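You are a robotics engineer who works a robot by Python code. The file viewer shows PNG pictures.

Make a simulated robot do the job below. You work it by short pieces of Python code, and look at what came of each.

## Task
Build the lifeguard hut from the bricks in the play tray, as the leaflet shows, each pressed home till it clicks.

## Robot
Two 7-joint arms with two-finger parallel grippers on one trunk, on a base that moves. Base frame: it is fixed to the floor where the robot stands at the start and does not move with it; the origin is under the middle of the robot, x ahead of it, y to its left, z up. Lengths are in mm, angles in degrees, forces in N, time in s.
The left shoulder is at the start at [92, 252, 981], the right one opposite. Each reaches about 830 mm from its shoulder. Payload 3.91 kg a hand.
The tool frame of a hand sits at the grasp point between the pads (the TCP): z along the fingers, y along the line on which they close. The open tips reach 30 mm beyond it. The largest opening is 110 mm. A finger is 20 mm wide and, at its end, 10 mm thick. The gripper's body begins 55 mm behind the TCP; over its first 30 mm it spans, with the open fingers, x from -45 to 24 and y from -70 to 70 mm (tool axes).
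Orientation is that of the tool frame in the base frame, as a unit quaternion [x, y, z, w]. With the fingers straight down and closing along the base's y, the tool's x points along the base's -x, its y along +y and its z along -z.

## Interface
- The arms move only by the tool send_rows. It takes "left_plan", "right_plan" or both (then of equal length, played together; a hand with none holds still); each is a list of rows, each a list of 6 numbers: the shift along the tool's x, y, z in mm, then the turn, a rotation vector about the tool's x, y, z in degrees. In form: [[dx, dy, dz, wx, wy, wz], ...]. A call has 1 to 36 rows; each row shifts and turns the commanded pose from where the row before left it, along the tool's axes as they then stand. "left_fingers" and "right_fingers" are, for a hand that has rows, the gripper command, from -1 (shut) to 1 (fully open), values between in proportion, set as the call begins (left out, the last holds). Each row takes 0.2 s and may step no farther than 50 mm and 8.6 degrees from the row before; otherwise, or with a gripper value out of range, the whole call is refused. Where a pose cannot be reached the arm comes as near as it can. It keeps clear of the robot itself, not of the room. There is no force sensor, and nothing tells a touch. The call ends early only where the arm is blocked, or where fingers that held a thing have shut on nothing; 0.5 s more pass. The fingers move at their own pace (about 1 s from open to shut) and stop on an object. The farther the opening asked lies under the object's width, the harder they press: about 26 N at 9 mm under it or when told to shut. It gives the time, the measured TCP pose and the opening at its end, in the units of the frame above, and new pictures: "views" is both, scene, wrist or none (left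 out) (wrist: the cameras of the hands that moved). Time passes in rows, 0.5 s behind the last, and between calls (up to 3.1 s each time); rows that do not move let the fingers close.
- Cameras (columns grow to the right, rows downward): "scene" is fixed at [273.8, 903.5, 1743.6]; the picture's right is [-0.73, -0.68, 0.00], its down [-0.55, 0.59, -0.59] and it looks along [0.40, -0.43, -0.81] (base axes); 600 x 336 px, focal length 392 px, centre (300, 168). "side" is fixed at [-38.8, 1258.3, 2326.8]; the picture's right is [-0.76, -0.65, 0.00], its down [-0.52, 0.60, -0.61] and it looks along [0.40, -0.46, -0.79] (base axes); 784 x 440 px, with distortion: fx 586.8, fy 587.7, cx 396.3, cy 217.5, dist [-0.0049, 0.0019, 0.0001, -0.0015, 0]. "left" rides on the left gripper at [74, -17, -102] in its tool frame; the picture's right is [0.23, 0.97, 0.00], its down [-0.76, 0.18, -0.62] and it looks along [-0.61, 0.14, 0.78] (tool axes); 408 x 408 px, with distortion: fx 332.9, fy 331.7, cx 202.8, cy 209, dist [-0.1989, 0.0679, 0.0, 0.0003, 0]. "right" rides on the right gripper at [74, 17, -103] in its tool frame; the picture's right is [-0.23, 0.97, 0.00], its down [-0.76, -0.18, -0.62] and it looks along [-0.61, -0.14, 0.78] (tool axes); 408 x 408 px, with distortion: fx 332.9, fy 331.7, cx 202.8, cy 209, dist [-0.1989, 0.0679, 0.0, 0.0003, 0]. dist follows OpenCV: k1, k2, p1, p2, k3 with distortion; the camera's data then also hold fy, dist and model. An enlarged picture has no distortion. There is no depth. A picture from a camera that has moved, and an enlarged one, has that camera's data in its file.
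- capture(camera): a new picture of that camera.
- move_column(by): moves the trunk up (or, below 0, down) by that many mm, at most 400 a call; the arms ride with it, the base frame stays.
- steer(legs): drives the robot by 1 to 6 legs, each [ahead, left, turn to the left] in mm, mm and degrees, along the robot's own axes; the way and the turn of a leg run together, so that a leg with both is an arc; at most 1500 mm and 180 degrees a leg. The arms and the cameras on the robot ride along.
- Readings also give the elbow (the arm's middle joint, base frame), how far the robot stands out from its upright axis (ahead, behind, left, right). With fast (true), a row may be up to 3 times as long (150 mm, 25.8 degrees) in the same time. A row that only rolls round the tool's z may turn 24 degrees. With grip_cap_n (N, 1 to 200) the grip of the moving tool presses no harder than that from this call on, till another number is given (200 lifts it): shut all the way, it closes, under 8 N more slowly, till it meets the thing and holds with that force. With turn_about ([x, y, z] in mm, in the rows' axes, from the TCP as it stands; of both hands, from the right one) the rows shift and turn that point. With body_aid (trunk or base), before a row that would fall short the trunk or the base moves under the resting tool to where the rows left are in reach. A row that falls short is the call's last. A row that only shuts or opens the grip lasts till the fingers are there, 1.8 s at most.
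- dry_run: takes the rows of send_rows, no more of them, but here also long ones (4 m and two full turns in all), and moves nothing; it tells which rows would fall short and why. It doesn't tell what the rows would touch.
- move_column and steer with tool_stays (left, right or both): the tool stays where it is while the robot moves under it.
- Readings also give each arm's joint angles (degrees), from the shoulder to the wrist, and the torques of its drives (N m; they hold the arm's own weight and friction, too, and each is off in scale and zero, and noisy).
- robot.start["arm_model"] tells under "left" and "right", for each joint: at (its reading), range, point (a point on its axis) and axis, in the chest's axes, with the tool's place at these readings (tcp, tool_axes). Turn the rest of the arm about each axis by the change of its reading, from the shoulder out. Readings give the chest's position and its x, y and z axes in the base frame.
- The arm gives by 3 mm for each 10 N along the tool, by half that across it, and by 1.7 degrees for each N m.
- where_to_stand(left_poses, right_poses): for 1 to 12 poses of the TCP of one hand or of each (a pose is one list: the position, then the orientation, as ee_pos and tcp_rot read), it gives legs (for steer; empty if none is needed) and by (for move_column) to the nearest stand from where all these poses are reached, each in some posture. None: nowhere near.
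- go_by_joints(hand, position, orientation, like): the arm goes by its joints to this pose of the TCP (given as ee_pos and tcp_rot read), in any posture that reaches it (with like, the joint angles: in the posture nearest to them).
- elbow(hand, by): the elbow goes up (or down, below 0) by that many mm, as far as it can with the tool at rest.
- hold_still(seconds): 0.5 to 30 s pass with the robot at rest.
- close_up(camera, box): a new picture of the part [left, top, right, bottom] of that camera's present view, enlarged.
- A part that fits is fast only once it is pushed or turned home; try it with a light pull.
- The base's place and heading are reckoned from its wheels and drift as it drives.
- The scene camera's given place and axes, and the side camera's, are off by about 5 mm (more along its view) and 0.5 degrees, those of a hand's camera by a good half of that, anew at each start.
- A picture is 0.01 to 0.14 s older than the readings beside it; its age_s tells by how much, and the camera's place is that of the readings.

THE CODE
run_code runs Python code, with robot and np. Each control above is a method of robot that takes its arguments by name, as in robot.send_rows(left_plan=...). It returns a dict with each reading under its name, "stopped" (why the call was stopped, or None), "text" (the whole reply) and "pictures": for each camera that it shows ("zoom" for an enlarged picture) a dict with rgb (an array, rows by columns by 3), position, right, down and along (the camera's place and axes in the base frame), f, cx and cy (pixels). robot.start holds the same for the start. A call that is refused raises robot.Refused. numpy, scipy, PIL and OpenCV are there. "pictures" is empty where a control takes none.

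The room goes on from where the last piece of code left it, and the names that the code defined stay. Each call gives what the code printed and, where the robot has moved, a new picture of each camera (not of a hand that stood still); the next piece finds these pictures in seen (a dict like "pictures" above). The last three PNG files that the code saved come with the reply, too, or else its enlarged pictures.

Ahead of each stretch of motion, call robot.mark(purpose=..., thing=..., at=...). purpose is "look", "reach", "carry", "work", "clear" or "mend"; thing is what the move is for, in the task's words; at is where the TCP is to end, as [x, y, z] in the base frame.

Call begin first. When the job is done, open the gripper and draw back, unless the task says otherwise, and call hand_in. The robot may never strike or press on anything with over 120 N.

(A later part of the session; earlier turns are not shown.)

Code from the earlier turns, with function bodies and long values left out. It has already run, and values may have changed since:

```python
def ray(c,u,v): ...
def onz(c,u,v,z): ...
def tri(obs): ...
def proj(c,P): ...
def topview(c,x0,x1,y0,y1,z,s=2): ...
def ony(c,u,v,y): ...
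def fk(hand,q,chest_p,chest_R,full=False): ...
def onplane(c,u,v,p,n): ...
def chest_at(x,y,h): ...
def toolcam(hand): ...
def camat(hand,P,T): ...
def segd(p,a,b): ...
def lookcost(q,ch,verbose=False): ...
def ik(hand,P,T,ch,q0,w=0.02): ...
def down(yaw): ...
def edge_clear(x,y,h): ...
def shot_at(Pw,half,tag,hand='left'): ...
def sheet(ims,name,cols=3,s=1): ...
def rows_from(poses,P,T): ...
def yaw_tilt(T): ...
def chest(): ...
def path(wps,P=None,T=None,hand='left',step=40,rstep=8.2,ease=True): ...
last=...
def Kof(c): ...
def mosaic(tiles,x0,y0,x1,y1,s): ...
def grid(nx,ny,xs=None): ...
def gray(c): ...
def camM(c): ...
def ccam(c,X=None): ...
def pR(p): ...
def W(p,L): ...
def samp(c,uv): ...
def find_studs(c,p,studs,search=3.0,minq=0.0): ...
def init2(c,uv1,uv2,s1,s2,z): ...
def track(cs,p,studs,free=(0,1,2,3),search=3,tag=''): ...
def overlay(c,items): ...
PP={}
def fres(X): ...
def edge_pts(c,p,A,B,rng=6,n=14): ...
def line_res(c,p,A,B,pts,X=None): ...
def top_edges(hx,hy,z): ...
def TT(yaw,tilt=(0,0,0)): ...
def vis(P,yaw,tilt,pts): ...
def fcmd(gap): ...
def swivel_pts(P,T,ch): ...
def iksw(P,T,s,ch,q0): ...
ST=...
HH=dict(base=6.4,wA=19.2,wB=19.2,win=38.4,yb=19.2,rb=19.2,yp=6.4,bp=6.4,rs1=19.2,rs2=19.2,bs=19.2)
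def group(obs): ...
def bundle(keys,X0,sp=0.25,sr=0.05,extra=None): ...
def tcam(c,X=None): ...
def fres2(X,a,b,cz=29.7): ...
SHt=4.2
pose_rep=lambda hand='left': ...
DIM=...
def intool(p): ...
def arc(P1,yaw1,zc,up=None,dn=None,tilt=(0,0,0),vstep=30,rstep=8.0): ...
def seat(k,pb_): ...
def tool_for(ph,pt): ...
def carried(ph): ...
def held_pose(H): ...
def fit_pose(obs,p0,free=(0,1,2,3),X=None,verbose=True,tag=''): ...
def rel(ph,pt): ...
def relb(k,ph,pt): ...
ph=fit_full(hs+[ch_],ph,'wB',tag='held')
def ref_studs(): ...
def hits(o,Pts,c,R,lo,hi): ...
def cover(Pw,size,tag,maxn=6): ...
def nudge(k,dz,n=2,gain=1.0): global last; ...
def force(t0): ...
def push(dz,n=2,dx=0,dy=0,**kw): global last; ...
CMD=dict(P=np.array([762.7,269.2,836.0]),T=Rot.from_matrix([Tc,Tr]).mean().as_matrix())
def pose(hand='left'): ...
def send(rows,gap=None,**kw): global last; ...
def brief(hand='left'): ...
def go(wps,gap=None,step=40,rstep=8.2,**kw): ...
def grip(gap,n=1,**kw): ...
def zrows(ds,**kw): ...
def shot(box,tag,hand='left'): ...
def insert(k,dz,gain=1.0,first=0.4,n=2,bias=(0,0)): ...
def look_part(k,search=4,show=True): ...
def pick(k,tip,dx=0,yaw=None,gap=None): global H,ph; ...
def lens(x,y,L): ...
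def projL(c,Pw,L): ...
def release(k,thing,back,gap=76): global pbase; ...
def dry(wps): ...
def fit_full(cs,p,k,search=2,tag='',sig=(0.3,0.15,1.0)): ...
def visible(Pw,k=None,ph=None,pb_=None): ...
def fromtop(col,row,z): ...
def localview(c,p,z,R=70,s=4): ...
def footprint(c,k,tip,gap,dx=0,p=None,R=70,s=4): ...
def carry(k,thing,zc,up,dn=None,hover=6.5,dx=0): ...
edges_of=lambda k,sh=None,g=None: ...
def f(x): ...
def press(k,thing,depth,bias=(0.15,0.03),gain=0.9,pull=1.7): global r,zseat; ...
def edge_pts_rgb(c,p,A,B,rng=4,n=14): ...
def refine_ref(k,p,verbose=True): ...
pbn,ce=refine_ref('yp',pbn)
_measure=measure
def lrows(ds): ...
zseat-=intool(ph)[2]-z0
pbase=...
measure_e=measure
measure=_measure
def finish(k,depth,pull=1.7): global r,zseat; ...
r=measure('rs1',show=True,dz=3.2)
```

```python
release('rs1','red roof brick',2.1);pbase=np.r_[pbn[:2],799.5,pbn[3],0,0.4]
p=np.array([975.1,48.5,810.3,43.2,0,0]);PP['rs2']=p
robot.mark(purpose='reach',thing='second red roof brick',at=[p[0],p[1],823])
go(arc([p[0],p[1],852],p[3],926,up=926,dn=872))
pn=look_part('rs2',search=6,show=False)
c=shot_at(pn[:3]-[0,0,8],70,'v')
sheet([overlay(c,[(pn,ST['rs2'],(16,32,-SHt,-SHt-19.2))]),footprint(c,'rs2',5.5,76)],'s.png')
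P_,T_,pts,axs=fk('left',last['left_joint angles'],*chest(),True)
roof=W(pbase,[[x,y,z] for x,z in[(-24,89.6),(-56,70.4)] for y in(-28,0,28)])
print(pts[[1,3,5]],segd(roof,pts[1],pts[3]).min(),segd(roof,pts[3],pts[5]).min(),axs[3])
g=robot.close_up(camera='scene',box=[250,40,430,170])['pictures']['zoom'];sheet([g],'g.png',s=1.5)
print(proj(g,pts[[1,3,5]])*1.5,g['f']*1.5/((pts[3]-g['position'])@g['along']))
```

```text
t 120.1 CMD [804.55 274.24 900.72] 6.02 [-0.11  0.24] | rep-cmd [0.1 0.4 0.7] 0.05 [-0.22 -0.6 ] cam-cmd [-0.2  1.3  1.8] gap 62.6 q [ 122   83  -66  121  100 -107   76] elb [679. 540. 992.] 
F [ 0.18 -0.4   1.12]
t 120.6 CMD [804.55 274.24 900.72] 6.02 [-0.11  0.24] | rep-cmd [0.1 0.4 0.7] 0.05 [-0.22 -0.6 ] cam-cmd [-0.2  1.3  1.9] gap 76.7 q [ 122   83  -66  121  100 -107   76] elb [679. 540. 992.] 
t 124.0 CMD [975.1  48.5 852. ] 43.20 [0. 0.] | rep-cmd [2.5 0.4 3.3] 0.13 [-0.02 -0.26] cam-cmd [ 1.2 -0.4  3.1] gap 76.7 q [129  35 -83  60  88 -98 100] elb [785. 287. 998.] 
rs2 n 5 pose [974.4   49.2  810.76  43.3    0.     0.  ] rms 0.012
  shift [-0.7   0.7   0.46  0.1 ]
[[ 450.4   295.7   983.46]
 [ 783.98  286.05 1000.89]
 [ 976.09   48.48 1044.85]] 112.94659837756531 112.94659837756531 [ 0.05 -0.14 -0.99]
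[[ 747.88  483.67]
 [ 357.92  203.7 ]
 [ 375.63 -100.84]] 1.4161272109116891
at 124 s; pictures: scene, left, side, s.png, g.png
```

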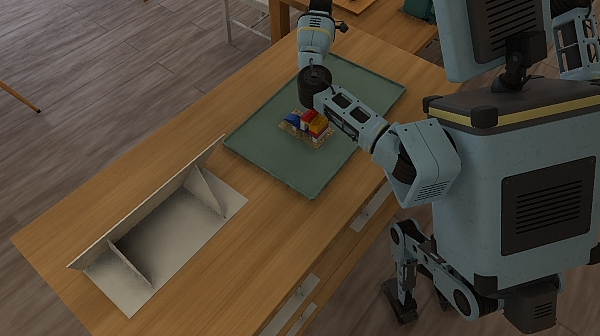

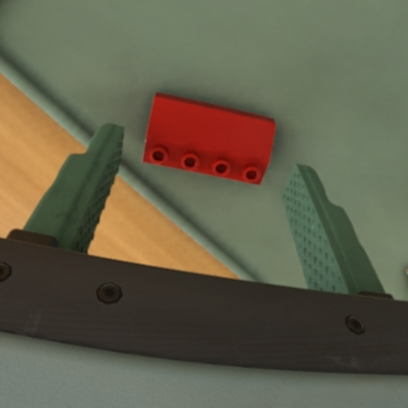

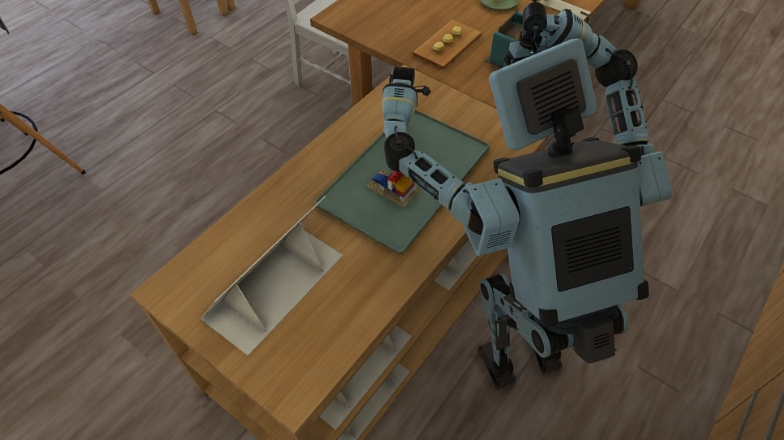

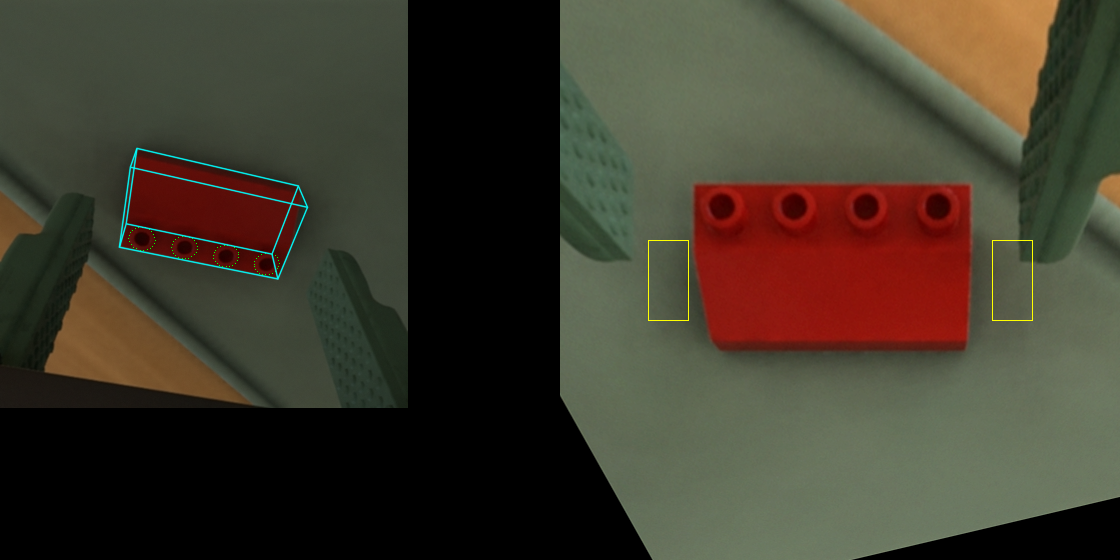

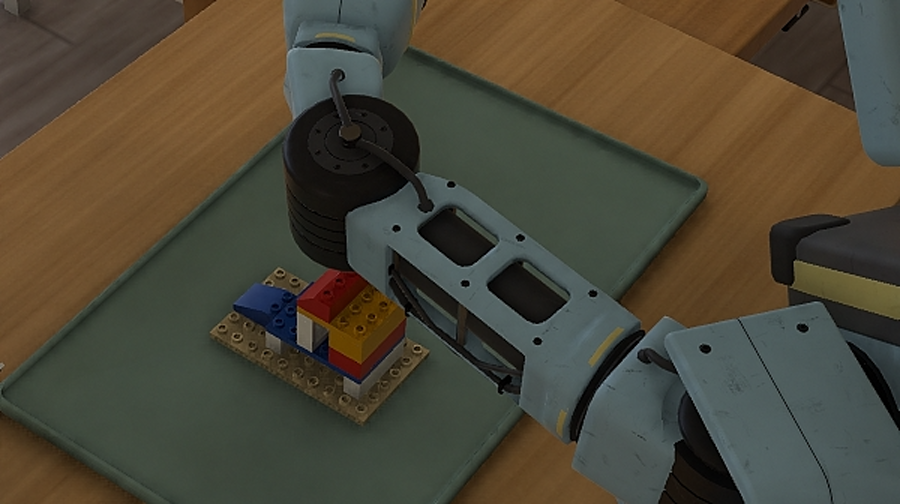

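```python
PP['rs2'][4:]=[-0.05,0.3]
pick('rs2',5.5)
assert last['left_finger_gap']>58
# refit with the bottom edge in view
ph=fit_full(cover(np.vstack([W(ph,ST['rs2']),W(ph,[[-16,y,-23.4] for y in(-22,0,22)])]),96,'held'),np.r_[ph[:4],-0.05,0.3],'rs2',tag='refit',sig=(0.3,0.15,0.3));H=carried(ph);print(intool(ph))
carry('rs2','second red roof brick',934,up=850,dn=933,hover=6.5,dx=-3.0)
tq0=np.array(last['left_joint torques'])
r=measure_e('rs2')
```

```text
t 124.8 CMD [974.46  49.21 822.86] 43.30 [0. 0.] | rep-cmd [ 2.2 -0.3  2.2] 0.50 [ 0.06 -0.47] cam-cmd [0.4 1.  2.8] gap 76.7 q [128  36 -86  62  88 -94 101] elb [784. 290. 989.] 
down n 4 pose [974.41  49.44 811.09  43.06  -0.05   0.3 ] rms 0.02
  in tool [  0.12   0.2  -11.77  -0.23   0.17   0.25]
t 125.9 CMD [974.46  49.21 822.86] 43.30 [0. 0.] | rep-cmd [ 2.2 -0.3  2.2] 0.50 [ 0.06 -0.47] cam-cmd [0.4 1.  2.8] gap 62.6 q [128  36 -86  62  88 -94 101] elb [784. 290. 989.] 
gripped studs n 4 pose [974.95  49.27 811.04  43.18  -0.05   0.3 ] rms 0.011
gripped full [974.95  49.27 811.02  43.19   0.07   0.19] edge res 0.08
  in tool [  0.4   -0.29 -11.85  -0.11   0.18   0.09]
refit studs n 4 pose [974.93  49.26 811.07  43.17  -0.05   0.3 ] rms 0.01
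refit full [974.96  49.29 810.97  43.21   0.18   0.13] edge res 0.14
[  0.42  -0.29 -11.89  -0.09   0.22  -0.03]
t 129.9 CMD [768.46 270.7  907.81] 6.13 [-0.27  0.35] | rep-cmd [ 1.9  0.5 -0.9] 0.18 [ 0.03 -0.25] cam-cmd [-0.   0.8  0.2] gap 62.6 q [ 133   85  -74  127  105 -108   82] elb [670. 544. 998.] 
held studs n 4 pose [768.84 270.38 896.1    6.05  -0.05   0.35] rms 0.019
held full [768.88 270.38 896.06   6.1    0.     0.48] edge res 0.6
ref n 10 pose [819.8  275.32 800.03   5.99   0.04   0.21] rms 0.028
  in tool [  0.46  -0.32 -11.75  -0.02   0.29   0.1 ] 
  BOTTOM rel seat [-3.62  0.49  6.25  0.11 -0.    0.27]
ref+edges 18 [820.11 275.3  799.82   5.93  -0.     0.14] [(8, -0.36), (10, 0.46), (10, 0.26), (20, 0.04), (12, 0.35), (12, 0.13)] 
  BOTTOM rel seat [-3.84  0.43  6.51  0.17  0.04  0.34]
at 130 s; pictures: scene, left, side, s.png
```

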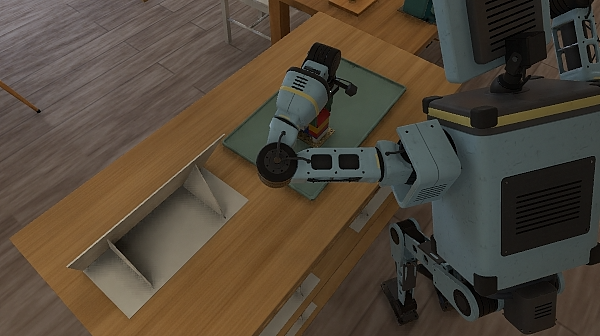

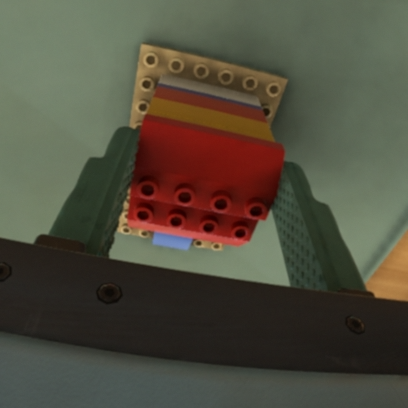

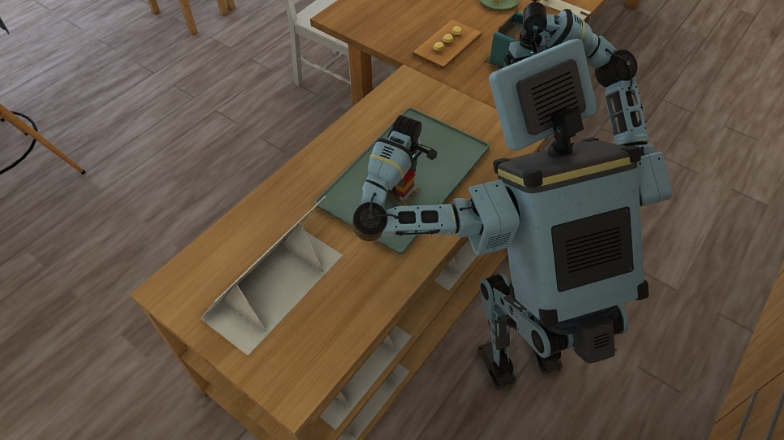

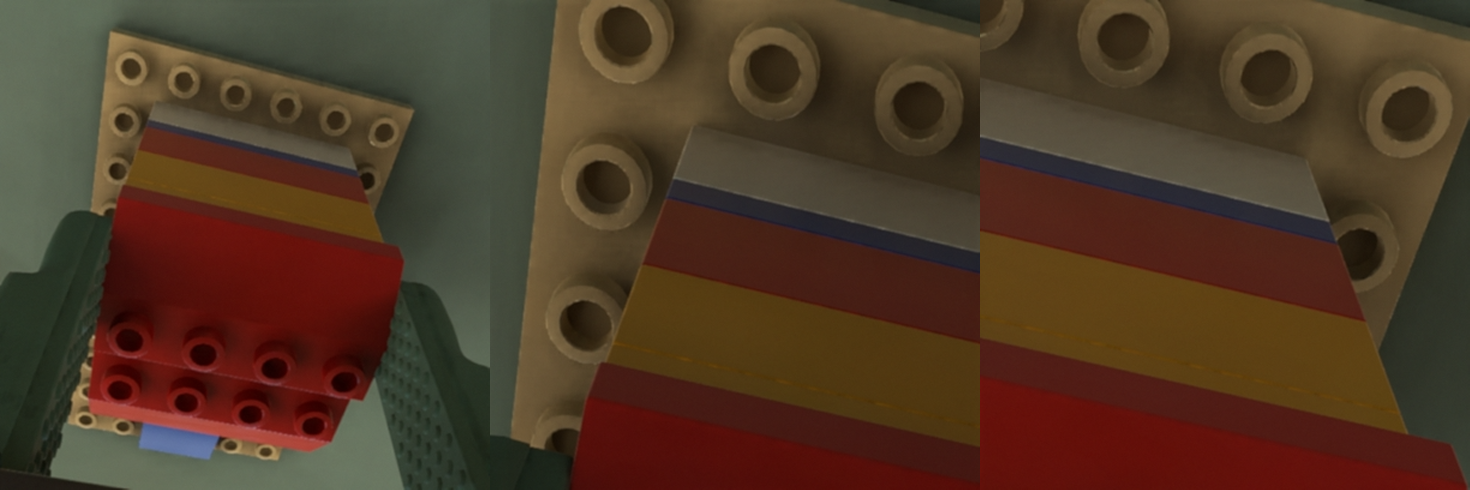

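```python
measure=measure_e
r=relb('rs2',ph,seat('rs2',pbn));zseat=CMD['P'][2]-r[2]-0.4
robot.mark(purpose='work',thing='second red roof brick',at=[771.8,271.0,float(zseat)])
insert('rs2',0.8,first=1.0,bias=(-0.4,0.35),gain=1.0)
r=measure('rs2',dz=3.2)
if r[2]<3.6 and np.abs(r[:2]).max()<0.65: print(finish('rs2',12.5))
```

```text
row [-3.23 -0.06  0.99  0.04 -0.34  0.17]
t 130.8 CMD [771.66 270.98 902.09] 5.96 [-0.28  0.02] | rep-cmd [ 1.3 -1.2  1.9] 0.47 [-0.03 -0.72] cam-cmd [0.5 0.2 4.2] gap 62.6 q [ 133   85  -74  127  104 -107   82] elb [671. 546. 995.] 
F [0.73 0.42 5.9 ]
held studs n 4 pose [772.15 270.65 890.33   5.96  -0.     0.14] rms 0.034
held full [772.18 270.66 890.3    5.98   0.     0.4 ] edge res 0.54
ref n 11 pose [818.6  275.57 797.22   5.88   0.07   0.69] rms 0.04
  in tool [  0.49  -0.32 -11.79   0.02   0.32   0.36] 
  BOTTOM rel seat [ 0.34  0.05  2.93  0.1  -0.09 -0.28]
ref+edges 13 [818.91 275.6  796.91   5.85   0.03   0.66] [(13, -1.67), (10, 0.62), (10, 0.32), (20, -0.1), (12, 0.43), (12, 0.03)] 
  BOTTOM rel seat [ 0.04 -0.02  3.25  0.13 -0.05 -0.26]
t 131.7 CMD [771.66 270.98 888.59] 5.96 [-0.28  0.02] | rep-cmd [ 1.1 -1.  12.9] 0.47 [ 0.11 -1.06] cam-cmd [ 0.5 -0.  13.1] gap 62.4 q [ 132   85  -74  127  103 -106   82] elb [667. 545. 995.] 
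F [ 0.59  1.86 27.85]
held studs n 4 pose [772.16 270.64 876.94   5.92   0.     0.4 ] rms 0.033
held full [772.19 270.65 876.86   5.94   0.06   0.23] edge res 0.7
ref n 10 pose [818.23 275.55 786.86   5.91   0.03   0.95] rms 0.034
  in tool [  0.5   -0.33 -11.73  -0.01   0.35   0.18] 
  BOTTOM rel seat [ 0.53  0.04 -0.37  0.04 -0.05 -0.72]
ref+edges 10 [818.53 275.5  786.47   5.81  -0.06   0.98] [(14, -1.54), (10, 0.61), (10, 0.29), (20, -0.2), (12, 0.42), (12, 0.02)] 
  BOTTOM rel seat [ 0.18 -0.06 -0.01  0.14  0.04 -0.76]
t 132.5 CMD [771.66 270.98 902.54] 5.96 [-0.28  0.02] | rep-cmd [ 1.7  0.  -1. ] 0.35 [-0.04 -0.49] cam-cmd [ 0.7 -0.7  0.3] gap 62.7 q [ 132   85  -73  127  103 -107   82] elb [671. 546. 996.] 
F [ 0.77 -0.12 -0.66]
held studs n 4 pose [772.18 270.64 890.93   5.9    0.06   0.23] rms 0.015
held full [772.22 270.64 890.91   5.97   0.12   0.46] edge res 0.6
ref n 11 pose [818.29 275.54 800.79   5.9    0.01   0.95] rms 0.032
  in tool [  0.53  -0.34 -11.64   0.01   0.44   0.4 ] 
  BOTTOM rel seat [ 0.4   0.06 -0.26  0.07  0.06 -0.49]
ref+edges 10 [818.6  275.51 800.61   5.81  -0.04   0.88] [(14, -1.63), (10, 0.62), (10, 0.22), (19, 0.02), (12, 0.43), (12, 0.02)] 
  BOTTOM rel seat [ 0.17 -0.02 -0.02  0.16  0.12 -0.43]
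base z under pull 800.6054585719525 free 799.8246440051571
True
at 132 s; pictures: scene, left, side, s.png
```

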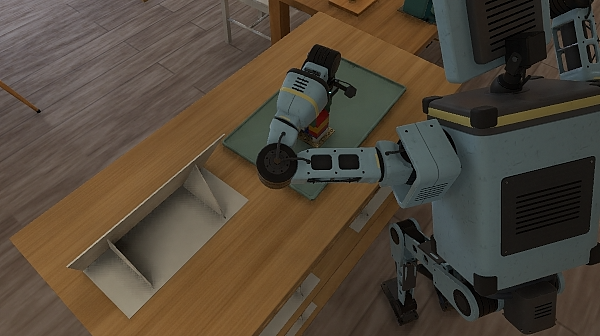

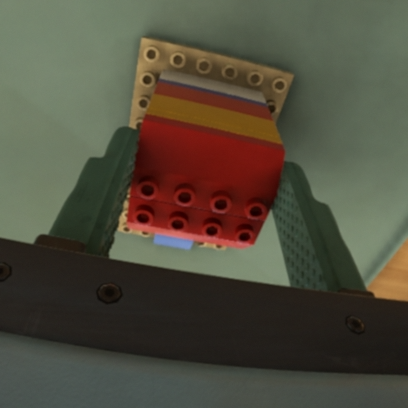

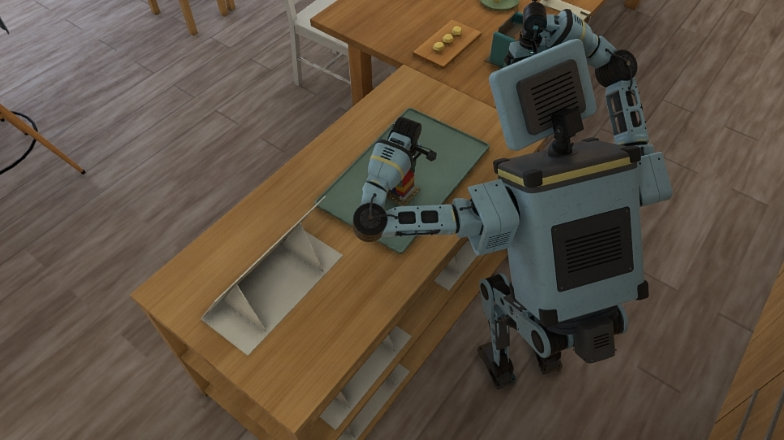

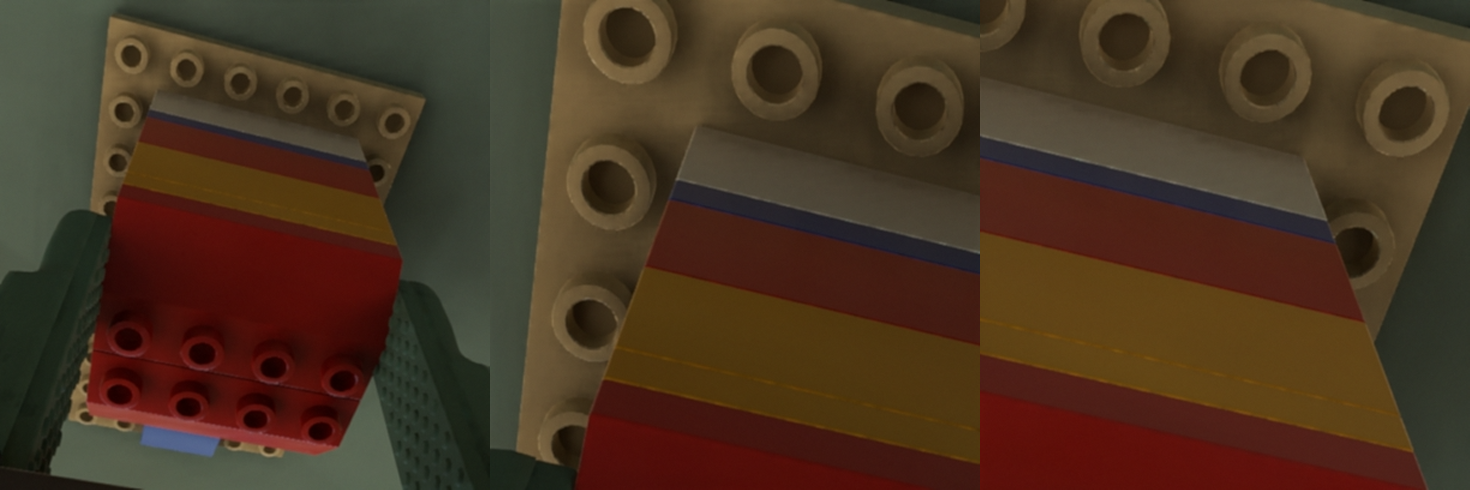

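```python
release('rs2','lifeguard hut',1.4,gap=110);pbase=np.r_[pbn[:2],799.4,pbn[3],0,0.4]
robot.mark(purpose='clear',thing='lifeguard hut',at=[735,215,1005])
P,T=pose()
go([((P[0],P[1],916),6),((P[0],P[1],938),6),((765,260,965),10),((750,238,990),17),((735,215,1005),24)])
S=ref_studs();v=visible(W(pbase,S),pb_=pbase)
cs=cover(W(pbase,S[v]),80,'final',maxn=8)
pf,o=track(cs,pbase,S[v],free=range(6),search=4,tag='whole model')
for k in('rs1','rs2'):
    q,o=track(cs,seat(k,pf),ST[k],search=1.5,tag=k);print(k,relb(k,q,seat(k,pf)))
c=shot_at(W(pf,[-20,0,45]),75,'v')
g=robot.close_up(camera='scene',box=[265,90,350,160])['pictures']['zoom']
sheet([c,overlay(c,[(seat(k,pf),[],(DIM[k][0]-.15,DIM[k][1]-.15,-SHt,-SHt-HH[k])) for k in('wB','bp','yb','win')])],'s.png',s=1.8)
sheet([g],'g.png')
```

```text
t 133.0 CMD [771.66 270.98 901.14] 5.96 [-0.28  0.02] | rep-cmd [ 1.4 -0.1 -0.1] 0.24 [ 0.09 -0.71] cam-cmd [-0.1  1.2  1.4] gap 62.7 q [ 132   85  -73  127  103 -106   82] elb [671. 546. 996.] 
F [-0.05 -0.26  1.66]
t 133.8 CMD [771.66 270.98 901.14] 5.96 [-0.28  0.02] | rep-cmd [ 1.6  0.  -0. ] 0.35 [ 0.07 -0.37] cam-cmd [1.  1.5 1.9] gap 110.2 q [ 132   85  -73  127  104 -107   82] elb [672. 546. 995.] 
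t 135.3 CMD [ 735.  215. 1005.] 24.00 [0. 0.] | rep-cmd [-0.1  0.4  1.6] 0.24 [ 0.12 -0.56] cam-cmd [-1.   1.6  2.3] gap 110.2 q [ 154   69  -78  122  119 -115  116] elb [ 716.  486. 1052.] 
whole model n 41 pose [818.89 274.52 798.14   5.98  -0.21   0.69] rms 0.047
rs1 n 6 pose [804.27 273.4  887.47   5.95  -0.21   0.69] rms 0.009
rs1 [ 0.23  0.2  -0.46 -0.02  0.   -0.  ]
rs2 n 8 pose [772.52 270.07 887.81   6.02  -0.21   0.69] rms 0.009
rs2 [ 0.31  0.2  -0.51  0.04  0.   -0.  ]
at 135 s; pictures: scene, left, side, s.png, g.png
```

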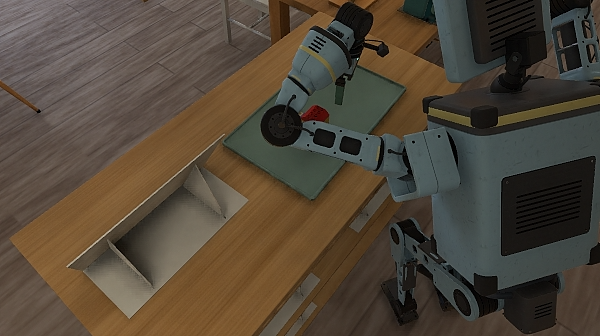

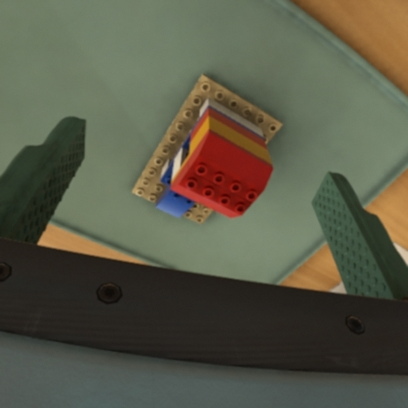

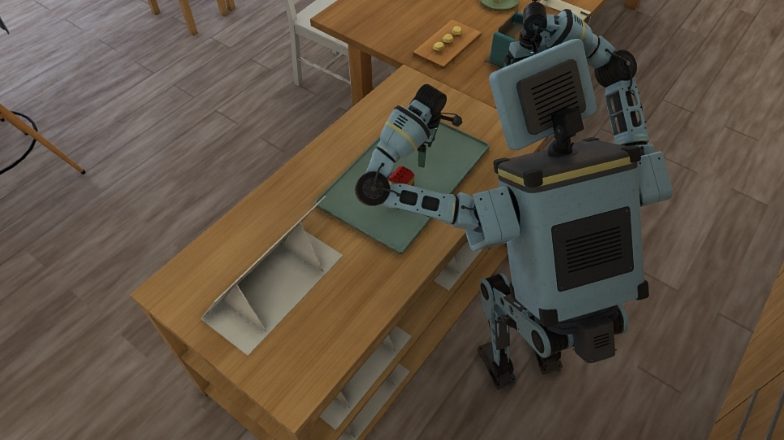

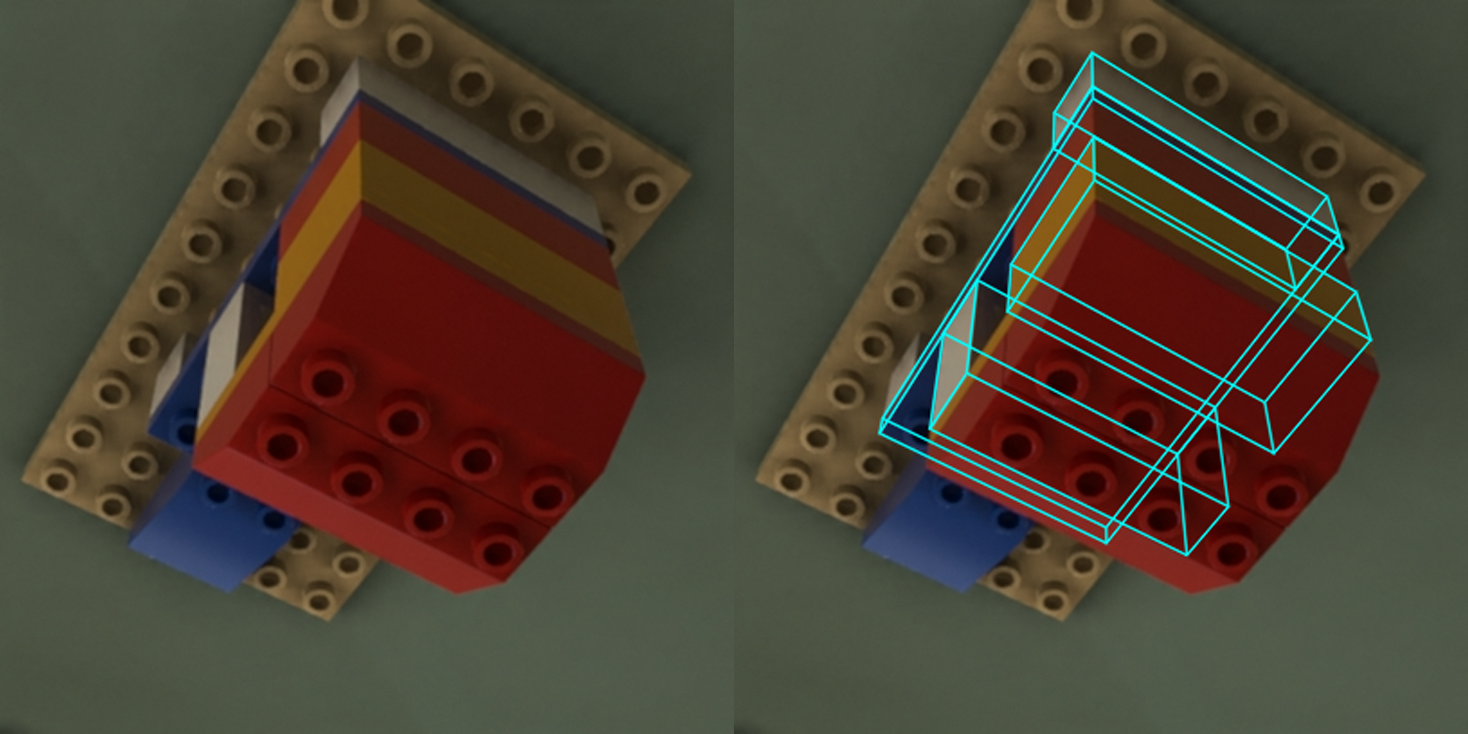

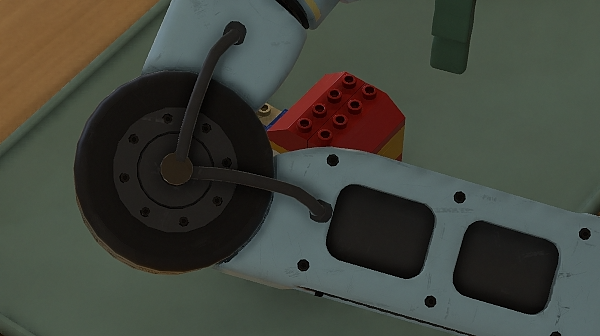

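Request:
hand_in()

```text
Handed in.
```

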